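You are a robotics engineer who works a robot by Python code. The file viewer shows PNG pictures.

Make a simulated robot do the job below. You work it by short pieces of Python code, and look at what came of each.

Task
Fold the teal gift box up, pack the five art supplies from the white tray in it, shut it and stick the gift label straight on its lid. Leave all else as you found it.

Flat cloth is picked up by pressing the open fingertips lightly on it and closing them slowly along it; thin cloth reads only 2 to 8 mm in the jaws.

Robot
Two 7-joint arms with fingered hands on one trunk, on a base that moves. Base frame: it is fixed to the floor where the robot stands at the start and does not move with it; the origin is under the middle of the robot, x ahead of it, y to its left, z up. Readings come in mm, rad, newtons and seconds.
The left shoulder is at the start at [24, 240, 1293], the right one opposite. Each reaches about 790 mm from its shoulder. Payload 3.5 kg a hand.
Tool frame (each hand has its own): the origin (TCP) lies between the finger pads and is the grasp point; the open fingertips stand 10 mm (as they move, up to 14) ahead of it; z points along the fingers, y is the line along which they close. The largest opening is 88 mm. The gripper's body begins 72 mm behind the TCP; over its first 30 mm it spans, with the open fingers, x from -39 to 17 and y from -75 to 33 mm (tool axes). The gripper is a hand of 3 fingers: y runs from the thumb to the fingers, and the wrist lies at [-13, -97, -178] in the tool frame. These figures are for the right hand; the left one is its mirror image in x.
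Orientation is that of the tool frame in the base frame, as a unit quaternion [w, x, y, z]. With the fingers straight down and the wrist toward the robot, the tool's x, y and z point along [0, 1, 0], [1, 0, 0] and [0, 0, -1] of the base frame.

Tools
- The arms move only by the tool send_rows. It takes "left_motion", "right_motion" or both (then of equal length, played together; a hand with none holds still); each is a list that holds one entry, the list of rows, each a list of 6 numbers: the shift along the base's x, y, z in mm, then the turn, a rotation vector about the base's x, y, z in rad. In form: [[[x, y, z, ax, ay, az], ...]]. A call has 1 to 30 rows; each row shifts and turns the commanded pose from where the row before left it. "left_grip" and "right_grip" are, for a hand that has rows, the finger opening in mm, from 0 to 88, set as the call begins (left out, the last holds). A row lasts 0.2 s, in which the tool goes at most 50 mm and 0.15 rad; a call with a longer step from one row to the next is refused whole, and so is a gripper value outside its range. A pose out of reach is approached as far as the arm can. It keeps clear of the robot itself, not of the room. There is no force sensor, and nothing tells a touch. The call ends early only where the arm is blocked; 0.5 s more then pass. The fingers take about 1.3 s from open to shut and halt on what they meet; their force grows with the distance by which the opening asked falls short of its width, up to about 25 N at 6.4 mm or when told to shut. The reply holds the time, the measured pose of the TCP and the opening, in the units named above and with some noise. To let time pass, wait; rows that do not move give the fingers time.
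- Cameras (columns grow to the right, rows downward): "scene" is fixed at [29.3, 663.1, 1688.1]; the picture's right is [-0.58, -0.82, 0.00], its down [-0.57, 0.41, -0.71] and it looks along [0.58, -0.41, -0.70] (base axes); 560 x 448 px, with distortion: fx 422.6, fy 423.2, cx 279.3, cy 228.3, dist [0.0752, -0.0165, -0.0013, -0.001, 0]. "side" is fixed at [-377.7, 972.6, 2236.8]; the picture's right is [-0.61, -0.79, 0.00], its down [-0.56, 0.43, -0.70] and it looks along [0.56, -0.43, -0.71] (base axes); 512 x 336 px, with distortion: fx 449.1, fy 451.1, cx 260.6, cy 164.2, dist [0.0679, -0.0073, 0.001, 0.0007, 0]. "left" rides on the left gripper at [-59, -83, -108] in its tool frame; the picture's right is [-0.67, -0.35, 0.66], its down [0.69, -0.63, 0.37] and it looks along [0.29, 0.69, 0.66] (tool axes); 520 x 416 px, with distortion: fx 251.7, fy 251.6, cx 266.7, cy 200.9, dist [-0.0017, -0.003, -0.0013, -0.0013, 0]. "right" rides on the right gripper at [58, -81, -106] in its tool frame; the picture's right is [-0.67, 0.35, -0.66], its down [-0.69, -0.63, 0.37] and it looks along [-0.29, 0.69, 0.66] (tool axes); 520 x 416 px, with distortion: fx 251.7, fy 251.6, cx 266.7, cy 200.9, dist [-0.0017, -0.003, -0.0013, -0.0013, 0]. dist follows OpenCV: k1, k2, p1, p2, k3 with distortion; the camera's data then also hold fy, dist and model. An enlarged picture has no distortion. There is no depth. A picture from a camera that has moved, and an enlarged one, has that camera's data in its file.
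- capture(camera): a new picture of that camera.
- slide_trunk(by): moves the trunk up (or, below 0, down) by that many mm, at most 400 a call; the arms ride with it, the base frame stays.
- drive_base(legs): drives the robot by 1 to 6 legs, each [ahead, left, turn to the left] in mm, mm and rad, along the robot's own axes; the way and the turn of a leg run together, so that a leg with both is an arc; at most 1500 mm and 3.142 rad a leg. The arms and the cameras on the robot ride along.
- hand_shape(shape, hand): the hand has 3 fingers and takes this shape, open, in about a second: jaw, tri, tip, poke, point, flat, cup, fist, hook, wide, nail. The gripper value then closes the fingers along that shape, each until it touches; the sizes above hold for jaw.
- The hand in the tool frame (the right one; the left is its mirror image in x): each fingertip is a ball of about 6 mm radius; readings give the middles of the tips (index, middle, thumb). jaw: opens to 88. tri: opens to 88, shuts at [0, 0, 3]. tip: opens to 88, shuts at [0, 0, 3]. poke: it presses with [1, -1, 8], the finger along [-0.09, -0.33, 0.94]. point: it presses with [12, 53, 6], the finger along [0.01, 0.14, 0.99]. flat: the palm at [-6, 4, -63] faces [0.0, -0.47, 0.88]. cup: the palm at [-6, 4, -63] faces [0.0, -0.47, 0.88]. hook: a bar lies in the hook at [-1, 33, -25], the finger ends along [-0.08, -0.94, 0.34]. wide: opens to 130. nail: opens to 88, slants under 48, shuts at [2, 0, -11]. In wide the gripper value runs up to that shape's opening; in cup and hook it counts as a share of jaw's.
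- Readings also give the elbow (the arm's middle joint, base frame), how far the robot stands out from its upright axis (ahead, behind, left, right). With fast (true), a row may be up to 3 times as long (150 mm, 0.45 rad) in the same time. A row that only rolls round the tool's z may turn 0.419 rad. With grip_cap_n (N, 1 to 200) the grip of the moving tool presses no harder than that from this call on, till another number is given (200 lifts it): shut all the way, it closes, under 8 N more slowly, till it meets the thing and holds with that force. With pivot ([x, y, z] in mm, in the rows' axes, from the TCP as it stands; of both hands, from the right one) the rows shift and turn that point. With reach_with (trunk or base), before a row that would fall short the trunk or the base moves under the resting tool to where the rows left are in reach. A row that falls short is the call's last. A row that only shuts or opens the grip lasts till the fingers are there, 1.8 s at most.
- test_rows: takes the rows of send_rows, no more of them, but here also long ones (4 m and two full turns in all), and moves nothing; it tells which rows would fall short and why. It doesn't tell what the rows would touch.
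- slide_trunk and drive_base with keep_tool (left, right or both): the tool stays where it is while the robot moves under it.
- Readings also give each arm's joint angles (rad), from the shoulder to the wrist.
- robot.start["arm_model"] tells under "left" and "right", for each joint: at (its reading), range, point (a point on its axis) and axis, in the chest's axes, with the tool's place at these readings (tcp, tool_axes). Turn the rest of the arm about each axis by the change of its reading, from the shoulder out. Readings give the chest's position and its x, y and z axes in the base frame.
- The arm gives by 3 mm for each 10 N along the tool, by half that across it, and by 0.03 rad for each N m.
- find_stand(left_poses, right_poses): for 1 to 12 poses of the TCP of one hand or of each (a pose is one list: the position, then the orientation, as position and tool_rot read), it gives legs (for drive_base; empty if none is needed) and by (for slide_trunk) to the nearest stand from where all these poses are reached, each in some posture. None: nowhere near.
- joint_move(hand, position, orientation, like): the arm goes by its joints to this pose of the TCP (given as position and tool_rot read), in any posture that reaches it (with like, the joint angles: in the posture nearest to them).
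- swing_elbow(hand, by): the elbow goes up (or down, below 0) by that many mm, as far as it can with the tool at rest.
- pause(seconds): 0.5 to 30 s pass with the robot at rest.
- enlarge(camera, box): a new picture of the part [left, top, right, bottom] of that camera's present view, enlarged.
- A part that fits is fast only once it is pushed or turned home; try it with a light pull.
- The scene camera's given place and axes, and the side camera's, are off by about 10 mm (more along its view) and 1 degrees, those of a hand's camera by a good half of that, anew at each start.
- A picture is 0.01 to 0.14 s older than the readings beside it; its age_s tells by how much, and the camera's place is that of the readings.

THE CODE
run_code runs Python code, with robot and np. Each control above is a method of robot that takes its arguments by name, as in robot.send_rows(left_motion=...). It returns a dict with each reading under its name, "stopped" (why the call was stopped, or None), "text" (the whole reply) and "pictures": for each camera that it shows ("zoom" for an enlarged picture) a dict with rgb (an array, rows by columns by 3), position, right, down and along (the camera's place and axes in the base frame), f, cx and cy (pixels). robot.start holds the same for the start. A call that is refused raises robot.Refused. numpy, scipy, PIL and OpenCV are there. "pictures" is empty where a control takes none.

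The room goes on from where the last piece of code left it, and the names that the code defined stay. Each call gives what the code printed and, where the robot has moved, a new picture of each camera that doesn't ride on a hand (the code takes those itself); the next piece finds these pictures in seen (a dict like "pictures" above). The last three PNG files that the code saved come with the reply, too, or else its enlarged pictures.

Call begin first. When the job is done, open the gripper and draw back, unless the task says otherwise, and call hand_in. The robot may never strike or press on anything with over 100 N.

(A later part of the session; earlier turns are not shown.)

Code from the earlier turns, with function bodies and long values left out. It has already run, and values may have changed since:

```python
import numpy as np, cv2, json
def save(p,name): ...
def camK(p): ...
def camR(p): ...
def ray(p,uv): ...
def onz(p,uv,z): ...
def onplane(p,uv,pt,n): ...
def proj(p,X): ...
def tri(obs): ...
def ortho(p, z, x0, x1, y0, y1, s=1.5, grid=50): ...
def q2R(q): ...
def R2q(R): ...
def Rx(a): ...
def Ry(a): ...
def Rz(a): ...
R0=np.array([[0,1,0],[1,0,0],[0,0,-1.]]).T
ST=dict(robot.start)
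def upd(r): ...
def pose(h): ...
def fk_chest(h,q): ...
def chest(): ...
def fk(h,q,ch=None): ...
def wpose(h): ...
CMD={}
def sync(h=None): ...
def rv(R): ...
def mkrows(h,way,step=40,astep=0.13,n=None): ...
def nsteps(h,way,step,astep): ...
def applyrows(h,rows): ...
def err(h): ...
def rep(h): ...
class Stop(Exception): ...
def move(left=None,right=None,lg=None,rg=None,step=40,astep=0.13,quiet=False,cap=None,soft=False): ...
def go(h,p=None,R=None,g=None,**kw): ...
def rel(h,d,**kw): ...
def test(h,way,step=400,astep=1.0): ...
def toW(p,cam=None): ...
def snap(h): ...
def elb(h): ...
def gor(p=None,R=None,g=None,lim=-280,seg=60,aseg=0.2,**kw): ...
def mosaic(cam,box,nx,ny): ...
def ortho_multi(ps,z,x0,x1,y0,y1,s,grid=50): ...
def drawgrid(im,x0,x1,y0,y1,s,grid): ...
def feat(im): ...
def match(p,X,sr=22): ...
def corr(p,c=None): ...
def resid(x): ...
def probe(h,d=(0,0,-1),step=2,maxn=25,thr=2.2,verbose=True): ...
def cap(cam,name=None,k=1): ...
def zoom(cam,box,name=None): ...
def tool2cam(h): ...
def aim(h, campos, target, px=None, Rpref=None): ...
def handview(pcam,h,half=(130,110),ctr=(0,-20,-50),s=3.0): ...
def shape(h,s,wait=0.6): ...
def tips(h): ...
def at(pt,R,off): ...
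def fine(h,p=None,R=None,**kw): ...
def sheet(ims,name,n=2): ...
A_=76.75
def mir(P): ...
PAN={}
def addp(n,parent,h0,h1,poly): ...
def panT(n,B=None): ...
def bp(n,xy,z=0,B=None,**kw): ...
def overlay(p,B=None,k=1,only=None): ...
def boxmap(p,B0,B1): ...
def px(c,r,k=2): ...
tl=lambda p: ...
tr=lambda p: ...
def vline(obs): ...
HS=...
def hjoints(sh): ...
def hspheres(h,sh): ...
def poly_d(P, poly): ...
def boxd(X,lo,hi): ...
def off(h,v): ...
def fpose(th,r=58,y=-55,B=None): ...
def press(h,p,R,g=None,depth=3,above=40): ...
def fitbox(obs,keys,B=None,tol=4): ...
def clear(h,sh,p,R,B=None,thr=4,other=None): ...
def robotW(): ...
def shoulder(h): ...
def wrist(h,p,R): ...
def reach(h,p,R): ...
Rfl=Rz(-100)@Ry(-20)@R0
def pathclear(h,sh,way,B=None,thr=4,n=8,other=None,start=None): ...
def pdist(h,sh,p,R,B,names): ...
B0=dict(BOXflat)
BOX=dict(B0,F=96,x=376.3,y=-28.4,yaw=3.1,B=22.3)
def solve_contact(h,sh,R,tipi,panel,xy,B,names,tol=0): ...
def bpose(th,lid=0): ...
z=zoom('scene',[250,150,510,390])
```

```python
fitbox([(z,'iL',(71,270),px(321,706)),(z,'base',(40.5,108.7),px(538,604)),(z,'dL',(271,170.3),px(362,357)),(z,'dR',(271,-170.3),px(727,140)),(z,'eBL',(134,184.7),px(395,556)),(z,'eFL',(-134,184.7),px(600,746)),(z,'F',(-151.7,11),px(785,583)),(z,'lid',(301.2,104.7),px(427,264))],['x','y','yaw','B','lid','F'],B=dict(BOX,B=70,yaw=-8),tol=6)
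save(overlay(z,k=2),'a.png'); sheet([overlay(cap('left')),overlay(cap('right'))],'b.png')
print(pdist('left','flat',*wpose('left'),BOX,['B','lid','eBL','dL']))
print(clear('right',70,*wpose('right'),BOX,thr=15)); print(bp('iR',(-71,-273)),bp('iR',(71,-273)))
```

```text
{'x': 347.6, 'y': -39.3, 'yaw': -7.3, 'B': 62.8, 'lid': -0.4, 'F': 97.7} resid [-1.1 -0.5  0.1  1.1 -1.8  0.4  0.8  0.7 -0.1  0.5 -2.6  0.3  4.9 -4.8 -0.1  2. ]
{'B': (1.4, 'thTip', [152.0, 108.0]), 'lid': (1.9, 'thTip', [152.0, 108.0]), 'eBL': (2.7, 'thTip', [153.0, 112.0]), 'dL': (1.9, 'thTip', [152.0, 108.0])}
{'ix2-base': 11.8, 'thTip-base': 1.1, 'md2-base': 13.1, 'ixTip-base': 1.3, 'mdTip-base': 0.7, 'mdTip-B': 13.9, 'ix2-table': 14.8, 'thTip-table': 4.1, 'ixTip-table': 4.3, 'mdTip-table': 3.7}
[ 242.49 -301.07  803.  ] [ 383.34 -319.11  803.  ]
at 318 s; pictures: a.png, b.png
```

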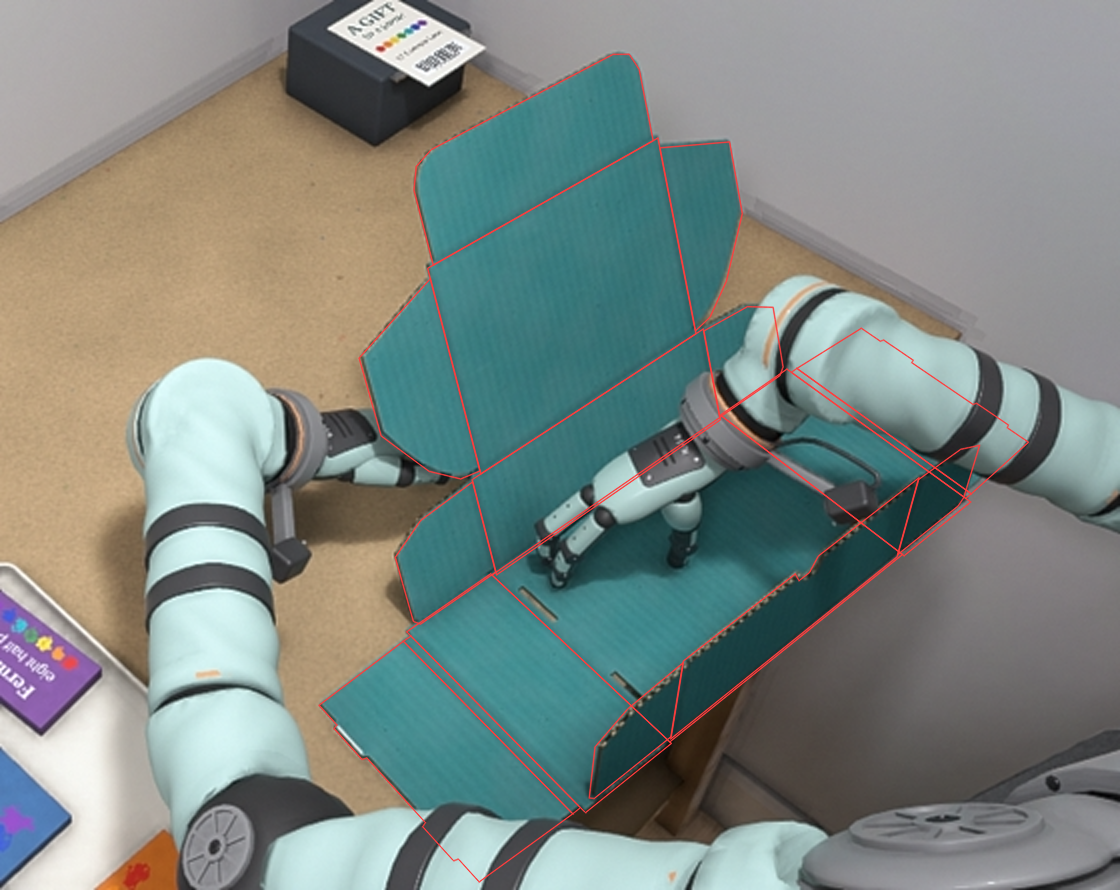

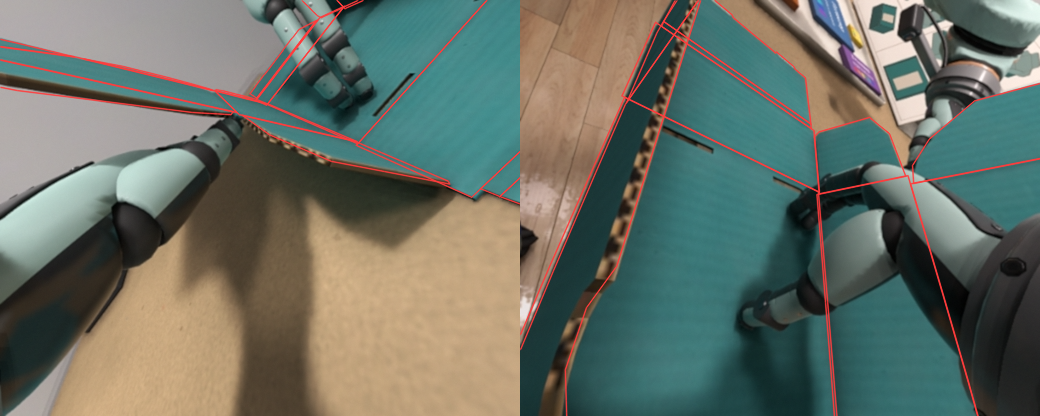

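```python
p,R=CMD['left']
go('left',p+[12,6,-10],R,step=5,quiet=True)
go('left',p+[35,30,-30],Rfl,step=8,quiet=True); print(tips('left'))
go('left',p+[35,130,-10],Rfl,step=20)
gor(CMD['right'][0]+[-10,0,40],step=10); gor(CMD['right'][0]+[-40,0,60],Rz(20)@R0,g=40)
z=zoom('scene',[250,150,510,390]); save(overlay(z,dict(BOX,B=28),k=2),'a.png')
```

```text
[[535.99  44.33 830.34]
 [552.89  31.47 829.21]
 [518.45  84.88 838.16]]
left: p=[554.9  207.55 803.1 ] err=[-1.76 -2.65 -1.25] rot=[-0.05 -0.08 -0.15] w=0.0 elbow=[321.73 428.75 988.6 ] q=[0.675, 0.794, -0.353, 1.005, 2.391, -1.634, -1.084]
right: p=[371.5    5.25 847.5 ] err=[-1.91 -0.57 -1.  ] rot=[ 0.47 -0.07 -0.24] w=71.7 elbow=[ 107.09 -239.91  922.9 ] q=[0.731, 0.284, -0.667, 1.808, 1.318, -1.651, 0.251]
right: p=[332.28   6.3  909.5 ] err=[-1.13  0.48  1.  ] rot=[ 0.09 -0.07 -0.49] w=40.4 elbow=[  98.53 -215.97  916.3 ] q=[0.698, 0.218, -0.714, 2.168, 1.114, -2.159, 1.229]
at 328 s; pictures: scene, side, a.png
```

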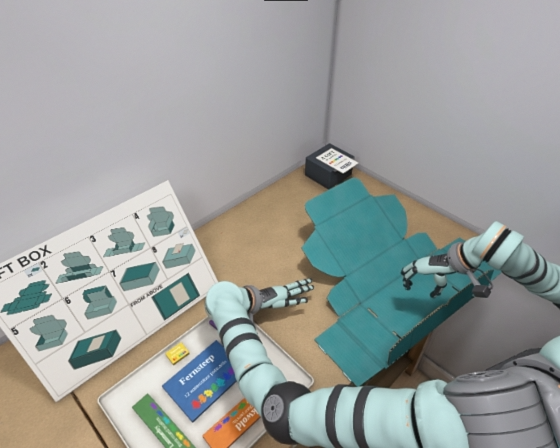

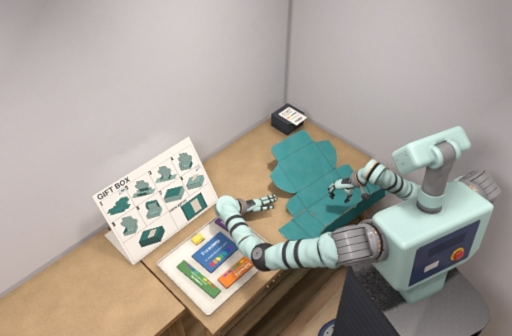

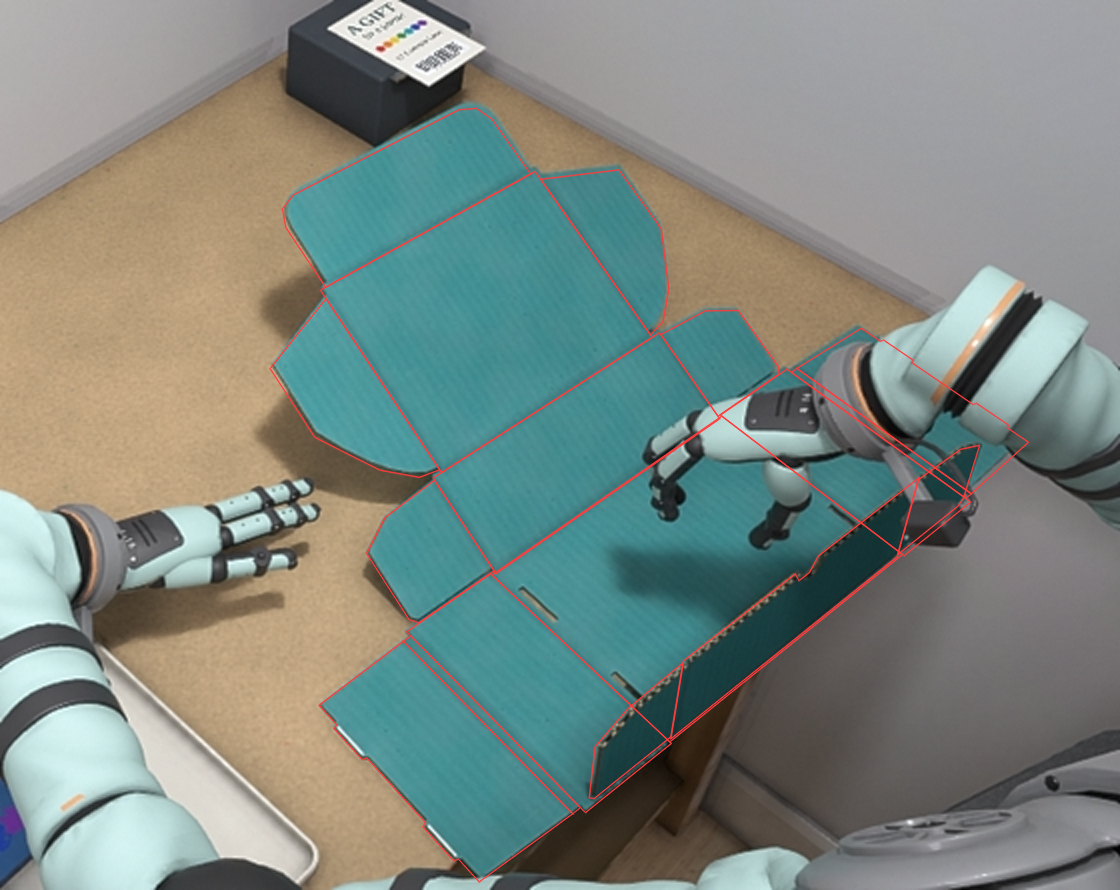

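```python
BOX.update(B=28.5,lid=0,F=97)
rel('left',[5,90,15])
def carry(h,B1,y=30,depth=45,lift=0,cap=14,panel='F'):
    B0=dict(BOX); Rp=Rz(B0['yaw'])@Ry(B0['F']-90)@R0; pP=bp('F',(-A_-depth,y),-1.5)
    fine(h,pP+[5,0,62],Rp,g=36); go(h,pP,Rp,step=15,quiet=True); go(h,g=0,cap=cap,quiet=True)
    p1=boxmap(pP,B0,B1); R1=Rz(B1['yaw']-B0['yaw'])@Rp
    (gor(p1+[0,0,lift],R1,step=10,seg=50) if h=='right' else go(h,p1+[0,0,lift],R1,step=10))
    BOX.update({k:B1[k] for k in('x','y','yaw')})
    return p1,R1
p1,R1=carry('right',dict(BOX,x=412,y=-25,yaw=5),lift=2)
go('right',g=36,cap=200,quiet=True); gor(p1+[5,0,70])
z=zoom('scene',[250,150,510,390]); save(overlay(z,k=2),'a.png')
```

```text
left: p=[561.36 300.79 817.2 ] err=[-0.3   0.58 -2.15] rot=[-0.05 -0.08 -0.15] w=0.0 elbow=[ 316.31  459.07 1009.9 ] q=[0.648, 0.911, -0.284, 0.876, 2.56, -1.854, -1.126]
right: p=[283.28   0.59 907.8 ] err=[-2.44  1.08 -0.36] rot=[ 0.15 -0.29  0.16] w=36.3 elbow=[ 139.84 -247.93  959.2 ] q=[0.911, 0.33, -0.969, 2.267, 1.609, -2.733, 2.426]
right: p=[337.1   -0.34 849.1 ] err=[-1.29  0.99  0.94] rot=[ 0.03  0.02 -0.25] w=0.1 elbow=[ 136.15 -266.07  966.6 ] q=[0.911, 0.401, -1.03, 2.021, 1.121, -1.991, 1.669]
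right: p=[343.07  -0.98 914.5 ] err=[-0.32  0.35 -1.66] rot=[-0.06 -0.05 -0.24] w=36.2 elbow=[ 163.26 -267.53  999.4 ] q=[1.045, 0.405, -0.941, 2.079, 1.382, -2.185, 1.812]
at 343 s; pictures: scene, side, a.png
```

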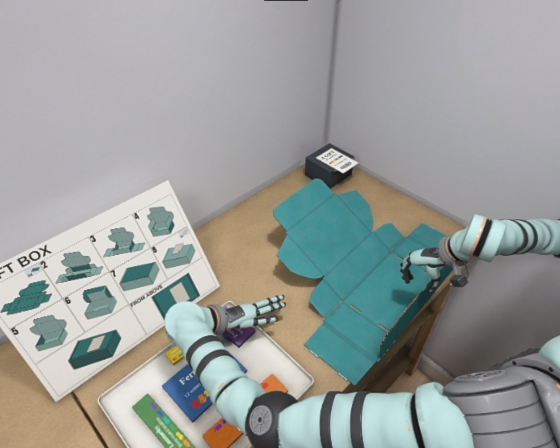

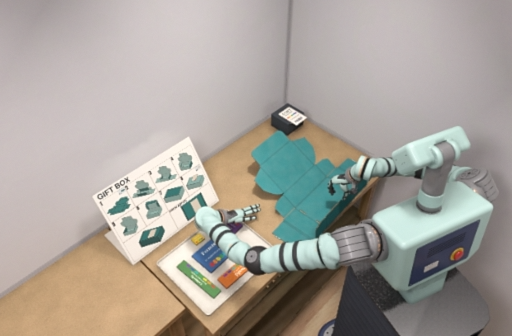

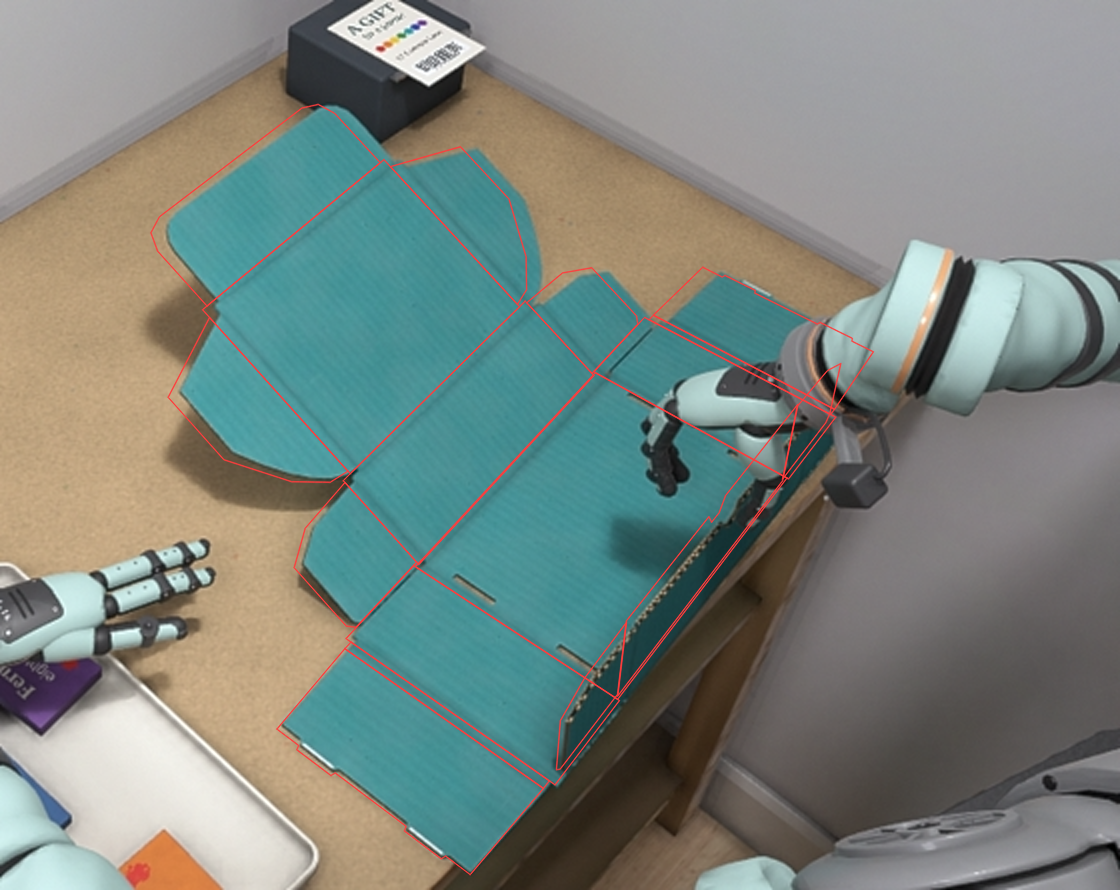

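```python
fitbox([(z,'iL',(71,270),px(282,725)),(z,'iL',(-71,270),px(470,871)),(z,'iR',(71,-270),px(723,274)),(z,'dL',(271,170.3),px(181,392)),(z,'dR',(271,-170.3),px(477,149)),(z,'eFL',(-134,184.7),px(566,722))],['x','y','yaw','B','F'])
def h2pose(y=50,g=52,yaw=0,tilt=0):
    R=Rz(BOX['yaw']+yaw)@Ry(tilt)@R0; J=hjoints(g)
    p=at(bp('base',(-86,y)),R,J[2]); p[2]=803+6-((R@J[5])[2]+(R@J[8])[2])/2; return p,R
for g in (46,52):
    p,R=h2pose(g=g); print(g,p,clear('right',g,p,R,dict(BOX,B=127),thr=12)); print(clear('right',g,p,R,dict(BOX,B=100,lid=15),thr=12))
def s1pose(th):
    R=Rz(BOX['yaw']-97)@Ry(np.interp(th,[28,60,95],[-22,-18,-12]))@R0
    B=dict(BOX,B=th,lid=0); return solve_contact('left','flat',R,2,'lid',(A_+112,65),B,['B','lid']),R,B
for th in (29,40,55,70,85,100):
    p,R,B=s1pose(th); print(th,p,reach('left',p,R),pdist('left','flat',p,R,B,['B','lid','eBL','dL']),{k:v for k,v in clear('left','flat',p,R,B).items() if k.split('-')[1] not in('B','lid','eBL','dL')})
```

```text
{'x': 404.6, 'y': -28.6, 'yaw': 3.4, 'B': 27.5, 'F': 96.1} resid [-0.1 -0.9  0.4  1.  -0.1 -0.9 -0.8  0.2  0.8  0.  -0.1  0.1]
46 [344.74  17.93 811.94] {'ix2-base': 10.6, 'thTip-base': 5.1, 'md2-base': 10.8, 'ixTip-base': 0.1, 'mdTip-base': -0.1, 'th1-F': 9.5, 'palm-F': 5.6, 'thTip-F': 2.5, 'thMeta-F': 3.4, 'thTip-table': 8.5, 'ixTip-table': 3.1, 'mdTip-table': 2.9}
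{'ix2-base': 10.6, 'thTip-base': 5.1, 'md2-base': 10.8, 'ixTip-base': 0.1, 'mdTip-base': -0.1, 'th1-F': 9.5, 'palm-F': 5.6, 'thTip-F': 2.5, 'thMeta-F': 3.4, 'thTip-table': 8.5, 'ixTip-table': 3.1, 'mdTip-table': 2.9}
52 [347.73  18.11 811.88] {'ix2-base': 10.6, 'thTip-base': 5.2, 'md2-base': 11.1, 'ixTip-base': 0.1, 'mdTip-base': -0.1, 'th1-F': 8.3, 'palm-F': 6.7, 'thTip-F': 2.5, 'thMeta-F': 0.8, 'thTip-table': 8.6, 'ixTip-table': 3.1, 'mdTip-table': 2.9}
{'ix2-base': 10.6, 'thTip-base': 5.2, 'md2-base': 11.1, 'ixTip-base': 0.1, 'mdTip-base': -0.1, 'th1-F': 8.3, 'palm-F': 6.7, 'thTip-F': 2.5, 'thMeta-F': 0.8, 'thTip-table': 8.6, 'ixTip-table': 3.1, 'mdTip-table': 2.9}
29 [617.97  75.19 790.93] 595 {'B': (32.9, 'thTip', [189.0, 65.0]), 'lid': (-0.0, 'palm', [227.0, 101.0]), 'eBL': (46.3, 'th1', [199.0, 96.0]), 'dL': (-20.2, 'flange', [262.0, 185.0])} {}
40 [604.24  75.64 815.34] 572 {'B': (31.5, 'thTip', [189.0, 65.0]), 'lid': (-0.0, 'thTip', [189.0, 65.0]), 'eBL': (45.0, 'th1', [199.0, 96.0]), 'dL': (-17.4, 'flange', [263.0, 184.0])} {}
55 [584.15  76.13 837.6 ] 545 {'B': (31.5, 'thTip', [189.0, 65.0]), 'lid': (-0.0, 'thTip', [189.0, 65.0]), 'eBL': (44.9, 'th1', [198.0, 96.0]), 'dL': (-3.9, 'flange', [262.0, 182.0])} {}
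70 [559.29  76.71 854.24] 515 {'B': (31.5, 'thTip', [189.0, 65.0]), 'lid': (-0.0, 'thTip', [189.0, 65.0]), 'eBL': (44.9, 'th1', [198.0, 96.0]), 'dL': (7.2, 'thMeta', [202.0, 111.0])} {}
85 [531.36  77.24 864.12] 485 {'B': (31.1, 'ixTip', [177.0, 28.0]), 'lid': (0.0, 'thTip', [189.0, 65.0]), 'eBL': (44.7, 'th1', [197.0, 96.0]), 'dL': (10.1, 'th1', [198.0, 99.0])} {}
100 [502.2   76.93 865.95] 457 {'B': (24.1, 'ixTip', [171.0, 28.0]), 'lid': (0.0, 'thTip', [189.0, 65.0]), 'eBL': (43.7, 'th1', [195.0, 95.0]), 'dL': (12.2, 'th1', [196.0, 99.0])} {}
at 343 s; pictures: none, as the robot has not moved
```

```python
def driveW(du,dv,turn=0,keep='both'):
    hd=np.radians(robotW()[2]); a=du*np.cos(hd)+dv*np.sin(hd); l=-du*np.sin(hd)+dv*np.cos(hd)
    legs=[]
    if du or dv: legs.append([float(a),float(l),0])
    if turn: legs.append([0,0,float(np.radians(turn))])
    kw={'keep_tool':keep} if keep else {}
    r=upd(robot.drive_base(legs=legs,**kw)); upd(robot.pause(seconds=0.5)); sync(); print('robot',robotW(),ST['stands out']); return r
driveW(45,0); rep('right'); rep('left')
p,R=h2pose(y=55,g=47)
fine('right',p+[6,0,95],R,g=47); go('right',p+[1,0,12],R,step=15); upd(robot.pause(seconds=0.5)); go('right',p-[0,0,4],R,step=4); print(tips('right'))
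def s1pose(th):
    R=Rz(BOX['yaw']-97)@Ry(np.interp(th,[28,60,95],[-22,-18,-12]))@R0
    B=dict(BOX,B=th,lid=0); return solve_contact('left','flat',R,2,'lid',(A_+108,75),B,['B','lid']),R,B
p,R,B=s1pose(29); pI=p.copy(); pI[2]=at([0,0,814],R,off('left',HS['flat'][8]))[2]
way=[(pI+[5,140,40],R),(pI+[3,70,14],R),(pI,R)]
print(pI,reach('left',pI,R),pathclear('left','flat',way),test('left',way))
```

```text
robot (np.float64(-0.9), np.float64(106.1), np.float64(-19.4)) [497.0, 264.0, 572.0, 368.0]
right: p=[341.2    0.02 914.1 ] err=[0. 0. 0.] rot=[0. 0. 0.] w=36.2 elbow=[ 203.08 -282.65  999.5 ] q=[1.035, 0.456, -1.005, 2.246, 1.452, -2.285, 2.0]
left: p=[560.4  299.83 817.2 ] err=[0. 0. 0.] rot=[0. 0. 0.] w=0.0 elbow=[ 319.58  507.86 1001.2 ] q=[0.442, 0.997, -0.26, 1.197, 2.56, -1.689, -1.103]
right: p=[353.42  22.79 905.5 ] err=[ 2.48 -0.16 -1.43] rot=[ 0.25  0.23 -0.06] w=45.3 elbow=[ 199.19 -262.49  983.7 ] q=[1.004, 0.387, -1.072, 2.236, 1.236, -2.26, 2.011]
right: p=[346.69  22.54 826.5 ] err=[ 0.76 -0.41  2.57] rot=[-0.17 -0.15 -0.06] w=45.5 elbow=[ 167.78 -269.06  956.7 ] q=[0.881, 0.415, -1.234, 2.136, 0.881, -1.97, 1.862]
right: p=[344.19  23.34 812.9 ] err=[-0.75  0.39  4.97] rot=[-0.19 -0.48  0.1 ] w=45.5 elbow=[ 163.31 -267.84  951.9 ] q=[0.864, 0.417, -1.264, 2.11, 0.819, -1.916, 1.843]
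[[372.64  30.28 810.21]
 [373.34  15.6  809.67]
 [314.27  21.41 811.06]]
[612.82  84.9  766.22] 565 {'cam-tray': 10.9, 'flange-dL': -3.1} every row is in reach
left fingertips at the last pose, as now bent (base frame): [[589.0, 113.0, 815.0], [609.0, 106.0, 814.0], [561.0, 148.0, 821.0]]
at 351 s; pictures: scene, side
```

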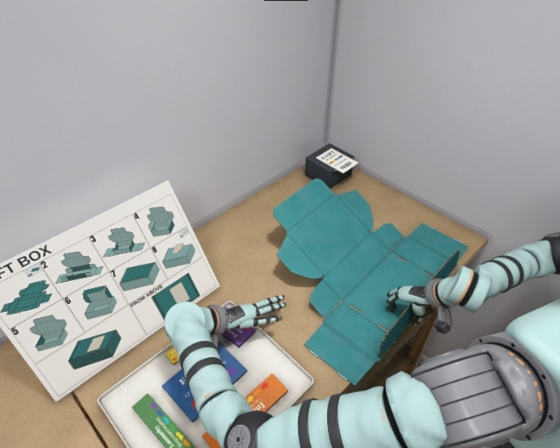

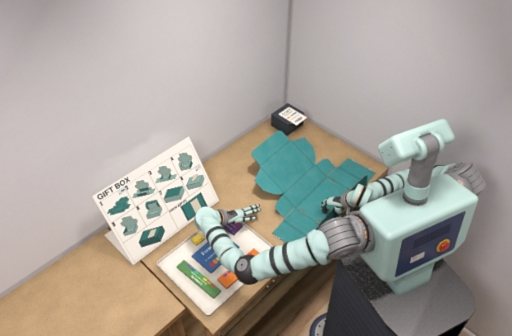

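```python
def s1pose(th):
    R=Rz(BOX['yaw']-97)@Ry(np.interp(th,[28,60,95],[-22,-18,-12]))@R0
    B=dict(BOX,B=th,lid=0); return solve_contact('left','flat',R,2,'lid',(A_+108,82),B,['B','lid']),R,B
pI=pI+[0,8,0]; way=[(pI+[5,135,40],R if False else way[0][1]),(pI+[3,65,14],way[0][1]),(pI,way[0][1])]
print(pathclear('left','flat',way))
move(left=way,step=15)
for th in (30,40,50,60,70):
    p,R,B=s1pose(th); go('left',p,R,step=6,quiet=True); print(th,err('left')[0],ST['left_fingertips'][2],err('right')[0])
z=zoom('scene',[250,150,510,390]); save(overlay(z,dict(BOX,B=65,lid=12),k=2),'a.png'); sheet([overlay(cap('left'),dict(BOX,B=65,lid=12)),overlay(cap('right'),dict(BOX,B=65,lid=12))],'b.png')
```

```text
{'cam-tray': 10.4, 'flange-dL': 3.1}
left: p=[613.47  94.09 765.2 ] err=[ 0.65  1.19 -1.02] rot=[-0.21 -0.22  0.02] w=0.0 elbow=[373.16 352.67 970.7 ] q=[0.784, 0.55, -0.4, 0.852, 2.171, -1.349, -1.148]
30 [ 0.41  2.15 -0.42] [-34.1, 48.6, -40.3] [-0.9   0.72  5.47]
40 [ 1.07  1.78 -1.17] [-32.6, 47.7, -38.8] [-0.8   0.7   4.67]
50 [-1.79  0.34 -1.51] [-32.9, 48.2, -39.9] [-0.72  0.59  5.37]
60 [-0.46  1.48 -1.01] [-32.0, 47.6, -38.8] [0.88 0.44 5.57]
70 [ 0.92  0.8  -2.39] [-28.1, 48.8, -38.8] [1.31 0.57 5.37]
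at 362 s; pictures: scene, side, a.png, b.png
```

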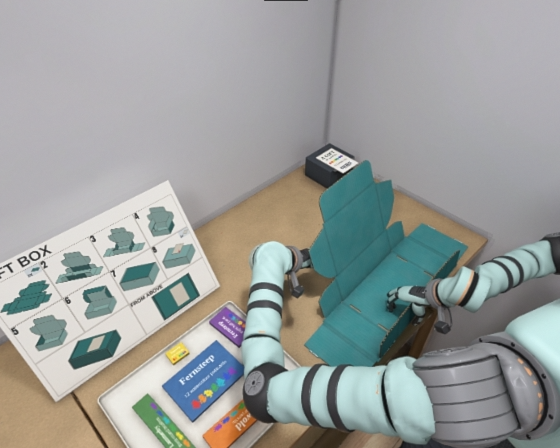

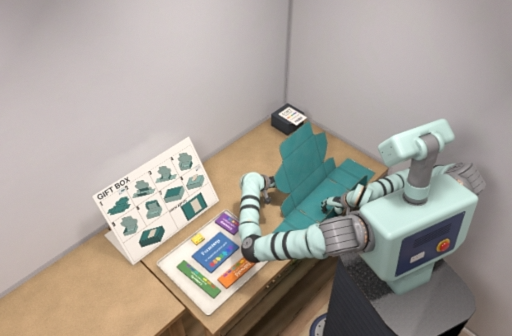

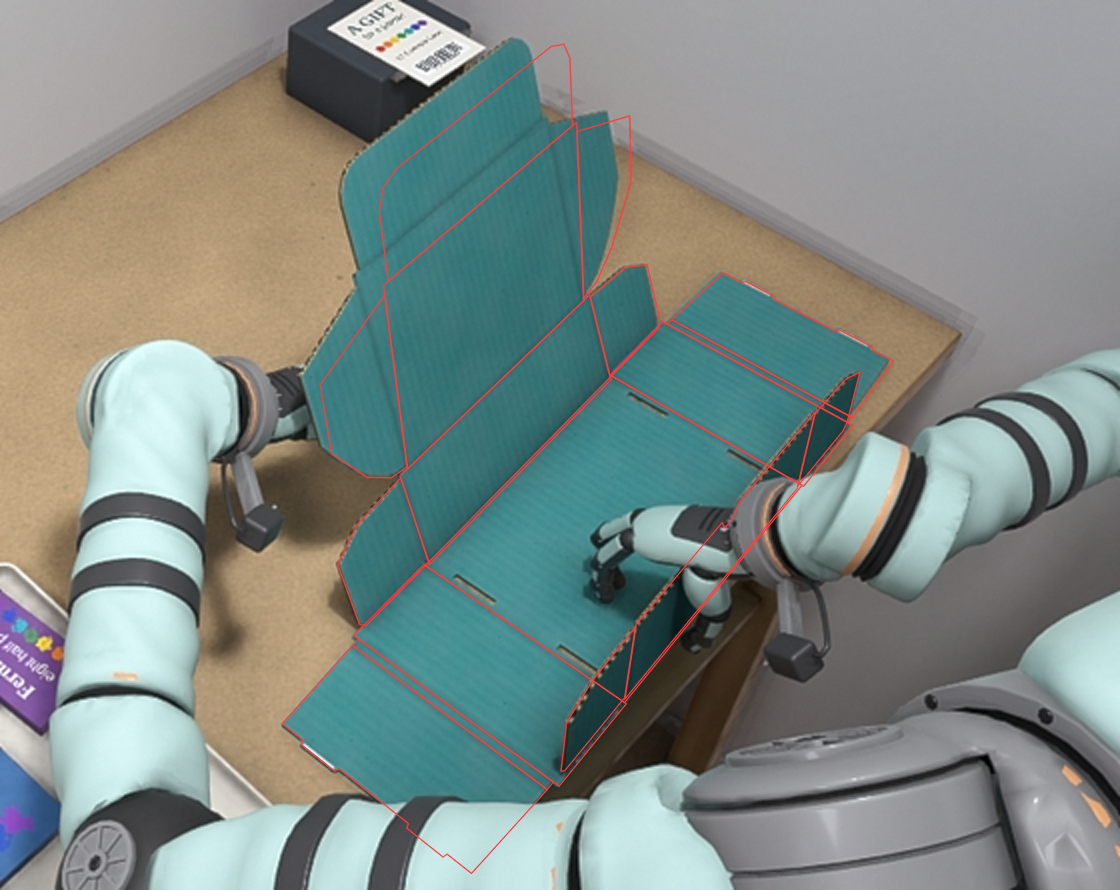

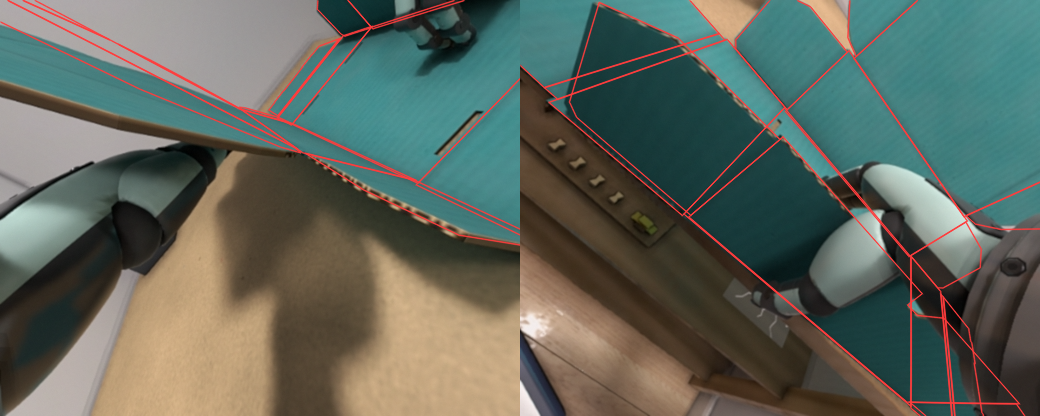

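```python
for th in (80,90,100,108):
    p,R,B=s1pose(th); go('left',p,R,step=6,quiet=True); print(th,err('left')[0],ST['left_fingertips'][2],err('right')[0])
Bx=dict(BOX,B=103,lid=2)
z=zoom('scene',[270,150,510,390]); save(overlay(z,Bx,k=2),'a.png'); sheet([overlay(cap('left'),Bx),overlay(cap('right'),Bx)],'b.png')
for th in (115,122,128):
    p,R,B=s1pose(th); print(pdist('left','flat',p,R,B,['B','lid','eBL','dL']),pdist('right',46,*wpose('right'),dict(B,lid=3),[]),{k:v for k,v in clear('right',46,*wpose('right'),dict(B,lid=3),thr=30).items() if k.split('-')[1] in('B','lid','T')})
```

```text
80 [ 1.05 -0.07 -1.  ] [-27.8, 49.1, -40.1] [1.44 0.75 5.27]
90 [ 1.3   2.49 -2.17] [-26.9, 48.9, -40.2] [-1.47 -0.3   4.47]
100 [-0.52  1.3  -1.61] [-24.8, 50.3, -39.4] [-1.78 -0.36  4.77]
108 [-0.43  2.29 -1.48] [-27.5, 49.0, -40.4] [-1.66 -0.27  4.97]
{'B': (15.2, 'ixTip', [163.0, 45.0]), 'lid': (-0.0, 'thTip', [185.0, 82.0]), 'eBL': (33.0, 'th1', [186.0, 101.0]), 'dL': (6.9, 'th1', [186.0, 98.0])} {} {}
{'B': (12.2, 'ixTip', [162.0, 45.0]), 'lid': (0.0, 'thTip', [185.0, 82.0]), 'eBL': (32.2, 'th1', [185.0, 101.0]), 'dL': (7.0, 'th1', [185.0, 98.0])} {} {}
{'B': (9.6, 'ixTip', [161.0, 45.0]), 'lid': (-0.0, 'thTip', [185.0, 82.0]), 'eBL': (31.3, 'th1', [185.0, 105.0]), 'dL': (7.0, 'th1', [184.0, 98.0])} {} {'palm-lid': 26.0, 'flange-lid': 22.9, 'ix1-lid': 26.9, 'md1-lid': 25.3, 'flange-T': 20.8, 'wrist-T': 3.0}
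at 367 s; pictures: scene, side, a.png, b.png
```

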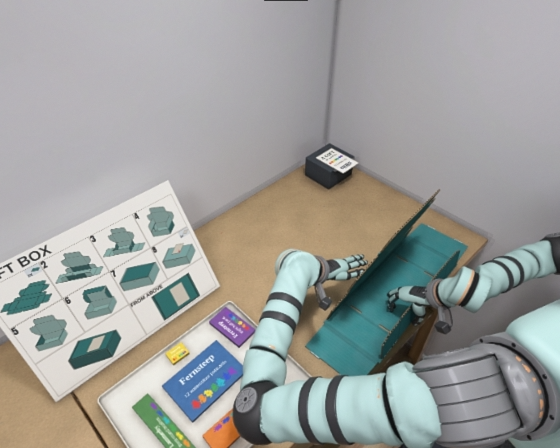

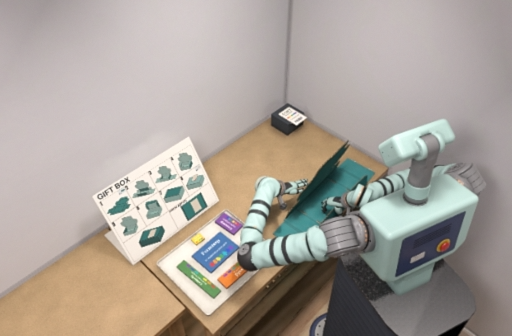

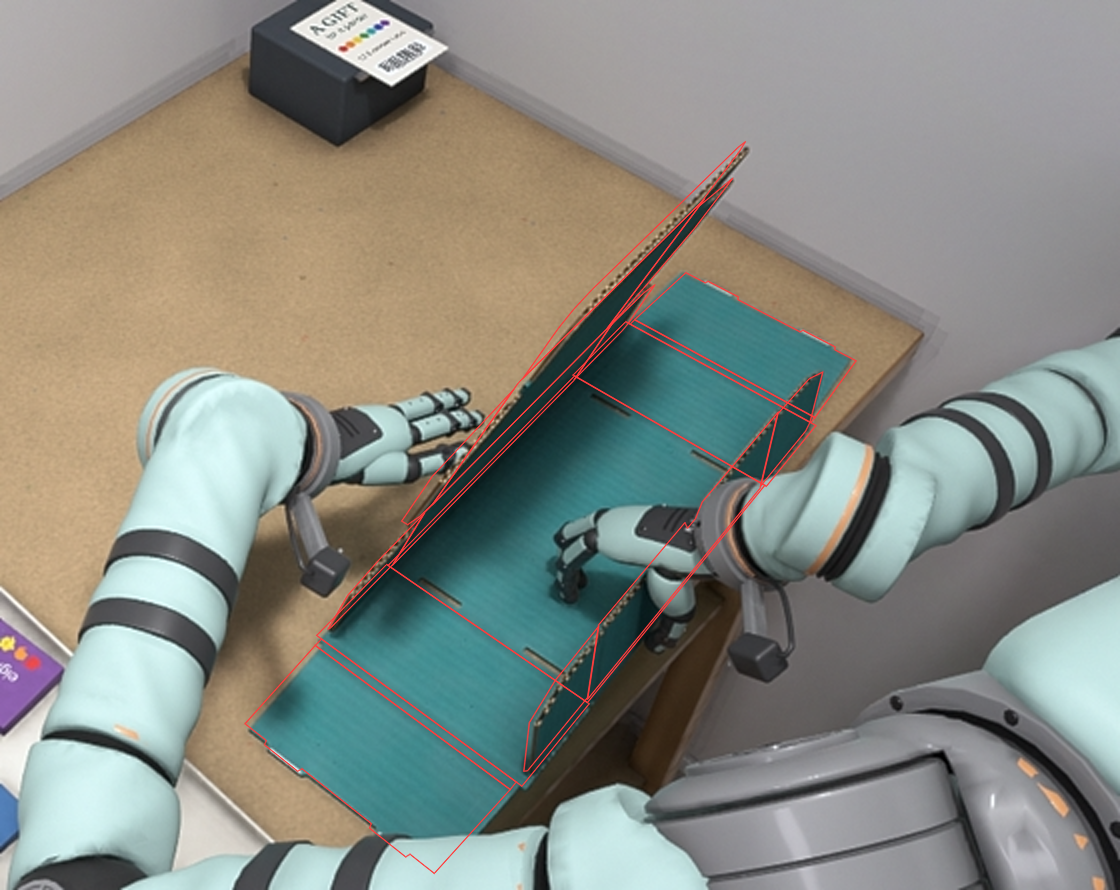

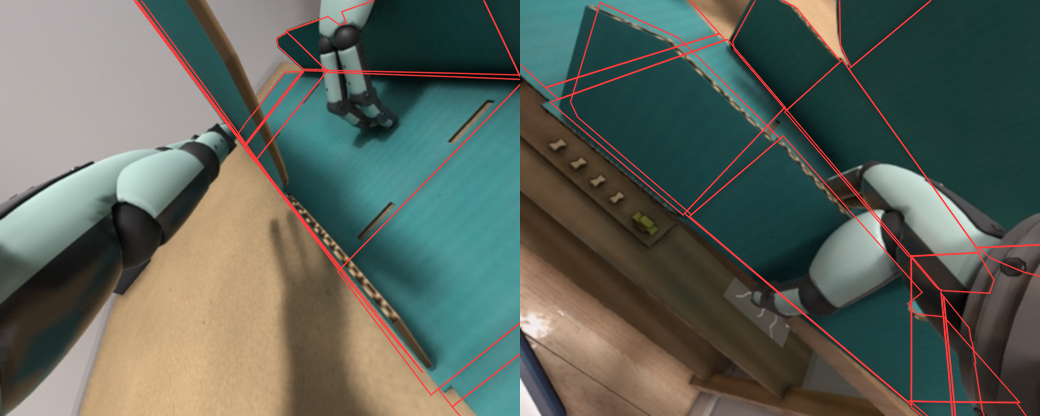

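```python
for th in (115,121,127):
    p,R,B=s1pose(th); go('left',p,R,step=5,quiet=True); print(th,err('left')[0],ST['left_fingertips'][2],err('right')[0])
z1=zoom('scene',[270,150,510,390])
for th in (112,97,82,72):
    p,R,B=s1pose(th); go('left',p,R,step=8,quiet=True)
upd(robot.pause(seconds=1.5))
Bx=dict(BOX,x=400,B=88,lid=0)
z=zoom('scene',[270,150,510,390]); save(overlay(z,Bx,k=2),'a.png'); sheet([overlay(cap('left'),Bx),overlay(z1,dict(Bx,B=122,lid=2))],'b.png')
```

```text
115 [ 0.43  0.64 -2.3 ] [-24.7, 49.7, -39.4] [-1.06 -0.27  4.77]
121 [ 0.14  1.32 -0.59] [-24.7, 49.7, -39.4] [-1.09  0.14  4.87]
127 [-0.15  2.18  0.68] [-24.7, 49.7, -39.4] [-0.27 -0.39  5.37]
at 377 s; pictures: scene, side, a.png, b.png
```

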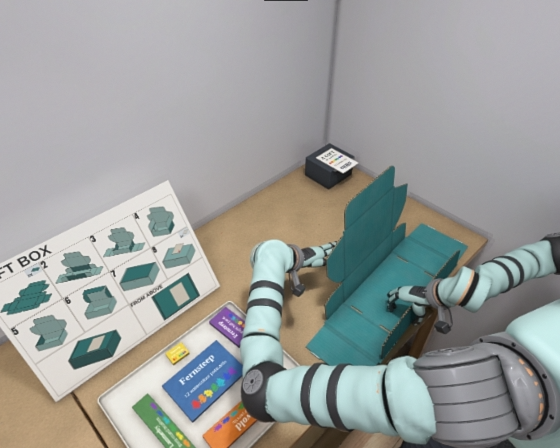

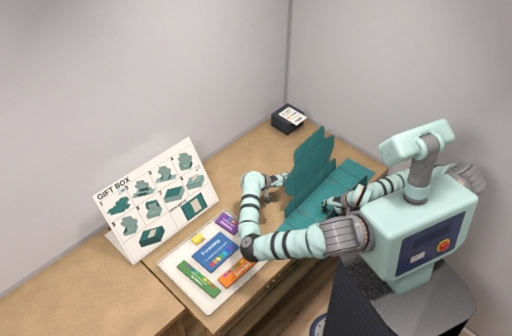

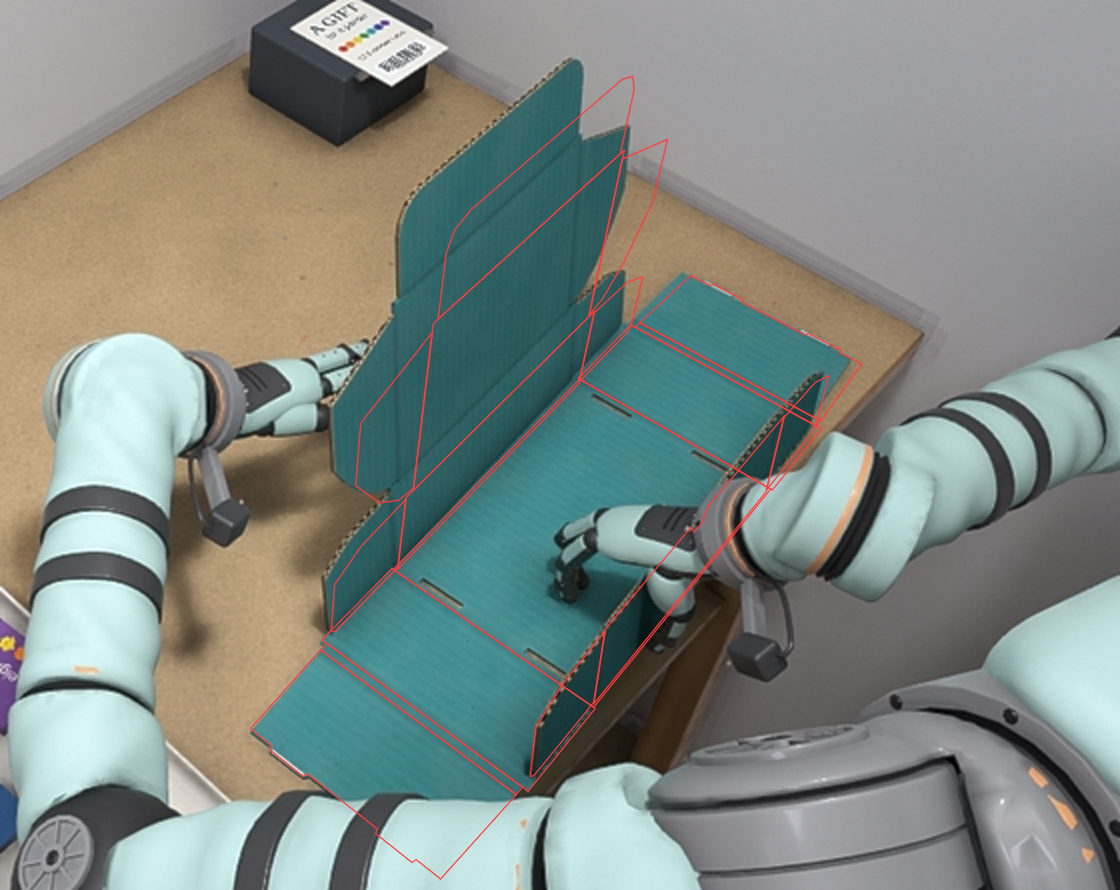

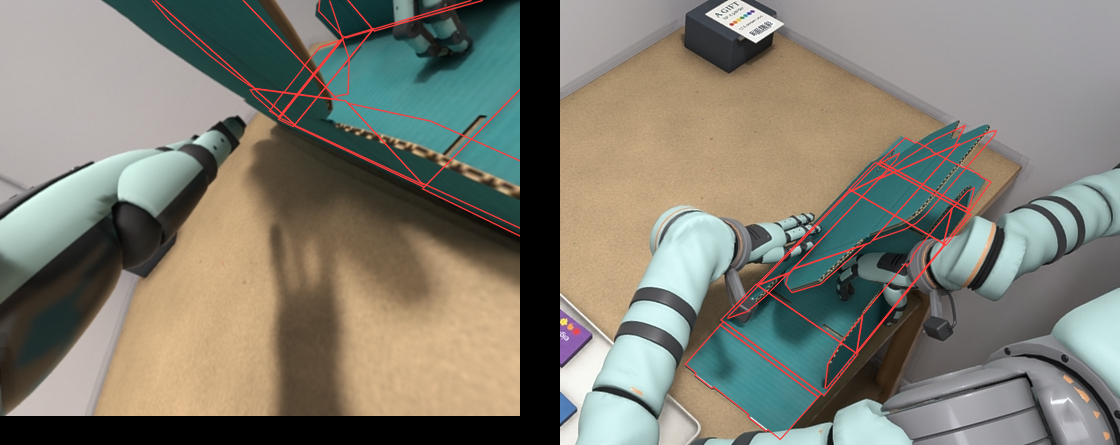

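```python
Bs=dict(BOX)
fitbox([(z,'iL',(71,270),px(250,729)),(z,'iR',(71,-270),px(684,273)),(z,'base',(40.5,-108.7),px(611,405)),(z,'base',(-40.5,108.7),px(547,662)),(z,'dL',(271,170.3),px(332,405)),(z,'dR',(271,-170.3),px(628,126)),(z,'eBR',(134,-184.7),px(623,271)),(z,'eBL',(134,184.7),px(324,581))],['x','y','yaw','B','lid'],B=dict(BOX,B=81))
Bn=dict(BOX); BOX=Bs
for th in (82,97,112,122,129,135):
    p,R,B=s1pose(th); go('left',p,R,step=6,quiet=True)
print(err('left')[0],ST['left_fingertips'][2],err('right')[0])
z1=zoom('scene',[270,150,510,390])
for th in (120,105,90,75):
    p,R,B=s1pose(th); go('left',p,R,step=8,quiet=True)
upd(robot.pause(seconds=1.5)); BOX=dict(Bn,B=88)
z=zoom('scene',[270,150,510,390]); save(overlay(z,k=2),'a.png'); sheet([overlay(cap('left')),overlay(z1,dict(BOX,B=128,lid=2))],'b.png')
```

```text
{'x': 403.2, 'y': -28.7, 'yaw': 4.3, 'B': 80.7, 'lid': 1.8} resid [ 0.3  0.5 -1.3 -0.9  0.   0.2  0.5  0.6 -1.6  1.   1.3 -0.4  1.3 -0.8 -0.2 -1.1]
[0.34 2.2  0.48] [-26.0, 50.5, -39.7] [-1.65 -0.17  4.07]
at 391 s; pictures: scene, side, a.png, b.png
```

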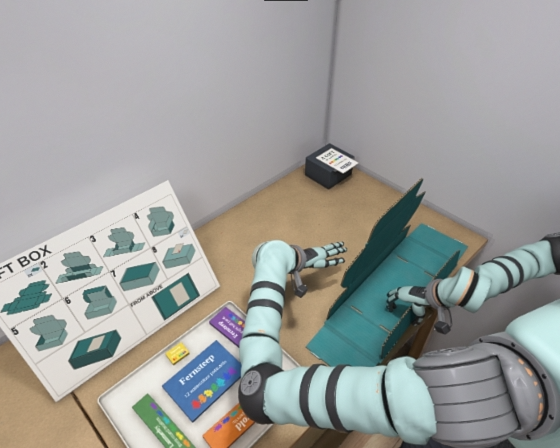

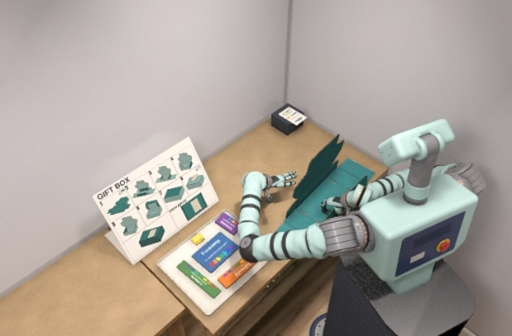

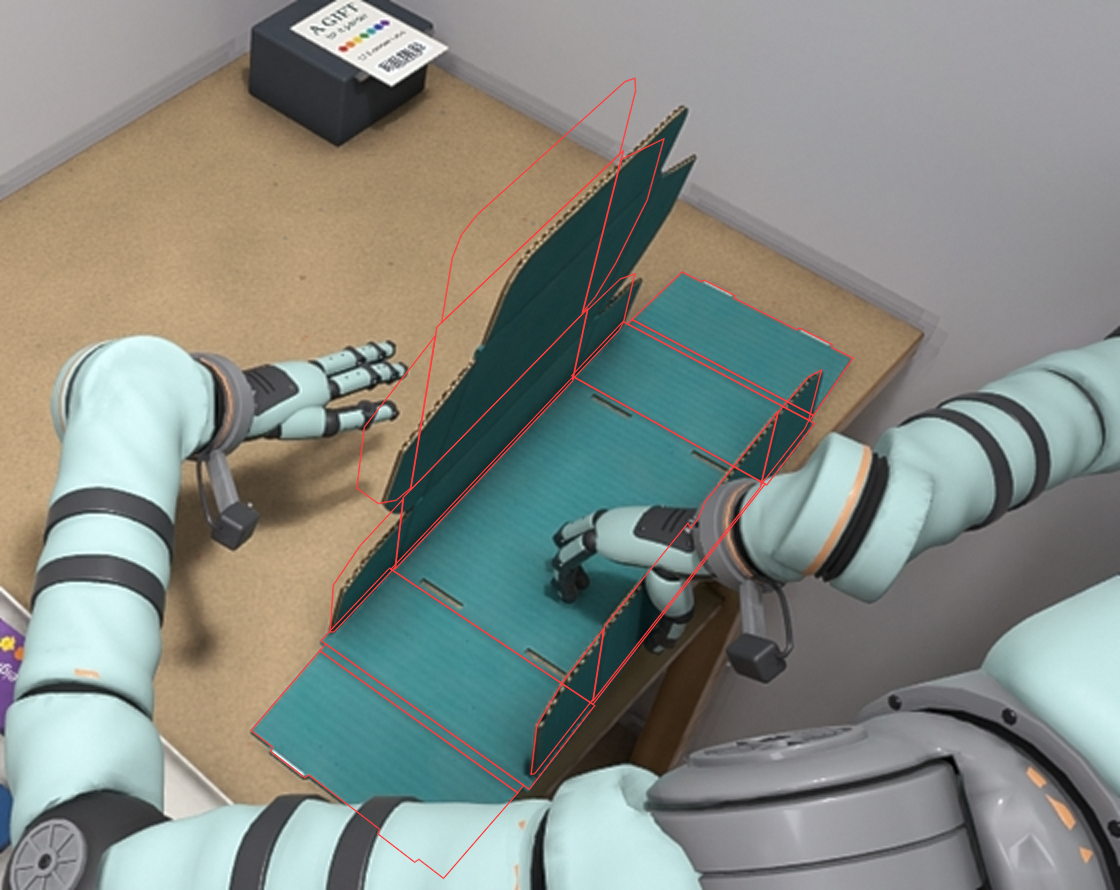

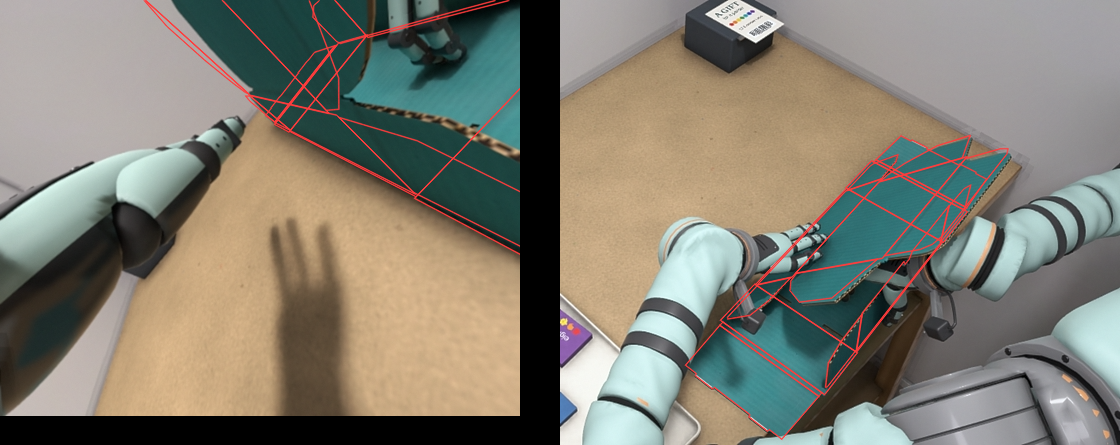

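```python
fitbox([(z,'dR',(271,-170.3),px(695,156)),(z,'eBR',(134,-184.7),px(641,279)),(z,'eBL',(134,184.7),px(339,597)),(z,'lid',(301.2,104.7),px(480,349))],['B','lid'],B=dict(BOX,B=95),tol=6)
def pdist(h,sh,p,R,B,names,side=-1):
    C,r,nm=hspheres(h,sh);X=C@R.T+p;out={}
    for n in names:
        T=panT(n,B);Lc=(X-T[:3,3])@T[:3,:3];d2=poly_d(Lc[:,:2],PAN[n]['poly'][:,:2])
        dz=side*(Lc[:,2]+1.5)-1.5; d=np.where(d2>0,np.hypot(d2,np.maximum(abs(Lc[:,2]+1.5)-1.5,0)),dz)-r
        i=d.argmin(); out[n]=(round(float(d[i]),1),nm[i],Lc[i,:2].round(0).tolist())
    return out
def solve_contact(h,sh,R,tipi,panel,xy,B,names,tol=0,side=-1):
    p=at(bp(panel,xy,-1.5+side*7.5,B=B),R,off(h,hjoints(sh)[tipi])); n=panT(panel,B)[:3,2]
    for k in range(6):
        d=min(v[0] for v in pdist(h,sh,p,R,B,names,side).values()); p=p-side*n*(d-tol)
    return p
def rpose(th,y=60):
    R=Rz(BOX['yaw']-80)@Ry(-18)@R0; B=dict(BOX,B=th,lid=0)
    return solve_contact('left','flat',R,8,'lid',(A_+190,y),B,['lid'],side=1),R,B
for th in (108,95,75,52):
    p,R,B=rpose(th); print(th,p,reach('left',p,R),pdist('left','flat',p,R,B,['lid','dL','T'],1),clear('left','flat',p,R,B,other=(46,*wpose('right'))))
p,R,B=rpose(106); way=[(CMD['left'][0]+[0,190,30],CMD['left'][1]),(p+[0,165,0],R),(p,R)]
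print(pathclear('left','flat',way,other=(46,*wpose('right'))),test('left',way))
```

```text
{'B': 95.2, 'lid': 1.8} resid [ 0.4 -0.5  1.  -0.4  1.6 -2.8 -1.1  1.5]
108 [380.27 106.32 937.01] 236 {'lid': (-0.0, 'md1', [286.0, 95.0]), 'dL': (0.7, 'md1', [288.0, 103.0]), 'T': (7.9, 'md1', [288.0, 103.0])} {'md2-lid': 0.1, 'md1-lid': -0.0, 'mdTip-lid': 0.6, 'md1-dL': 0.7}
95 [423.01 109.54 947.59] 271 {'lid': (0.0, 'mdTip', [267.0, 60.0]), 'dL': (4.4, 'md1', [288.0, 103.0]), 'T': (10.7, 'md1', [288.0, 103.0])} {'md2-lid': 1.1, 'md1-lid': 3.1, 'mdTip-lid': 0.0}
75 [488.78 114.48 944.43] 334 {'lid': (-0.0, 'mdTip', [267.0, 60.0]), 'dL': (11.0, 'md1', [283.0, 99.0]), 'T': (17.5, 'md1', [283.0, 99.0])} {'mdTip-lid': -0.0}
52 [557.72 119.67 913.31] 407 {'lid': (-0.0, 'mdTip', [267.0, 60.0]), 'dL': (16.4, 'md1', [278.0, 99.0]), 'T': (25.1, 'md1', [277.0, 95.0])} {'mdTip-lid': -0.0}
{} every row is in reach
left fingertips at the last pose, as now bent (base frame): [[384.0, 98.0, 983.0], [405.0, 98.0, 981.0], [347.0, 124.0, 991.0]]
at 391 s; pictures: scene, side
```

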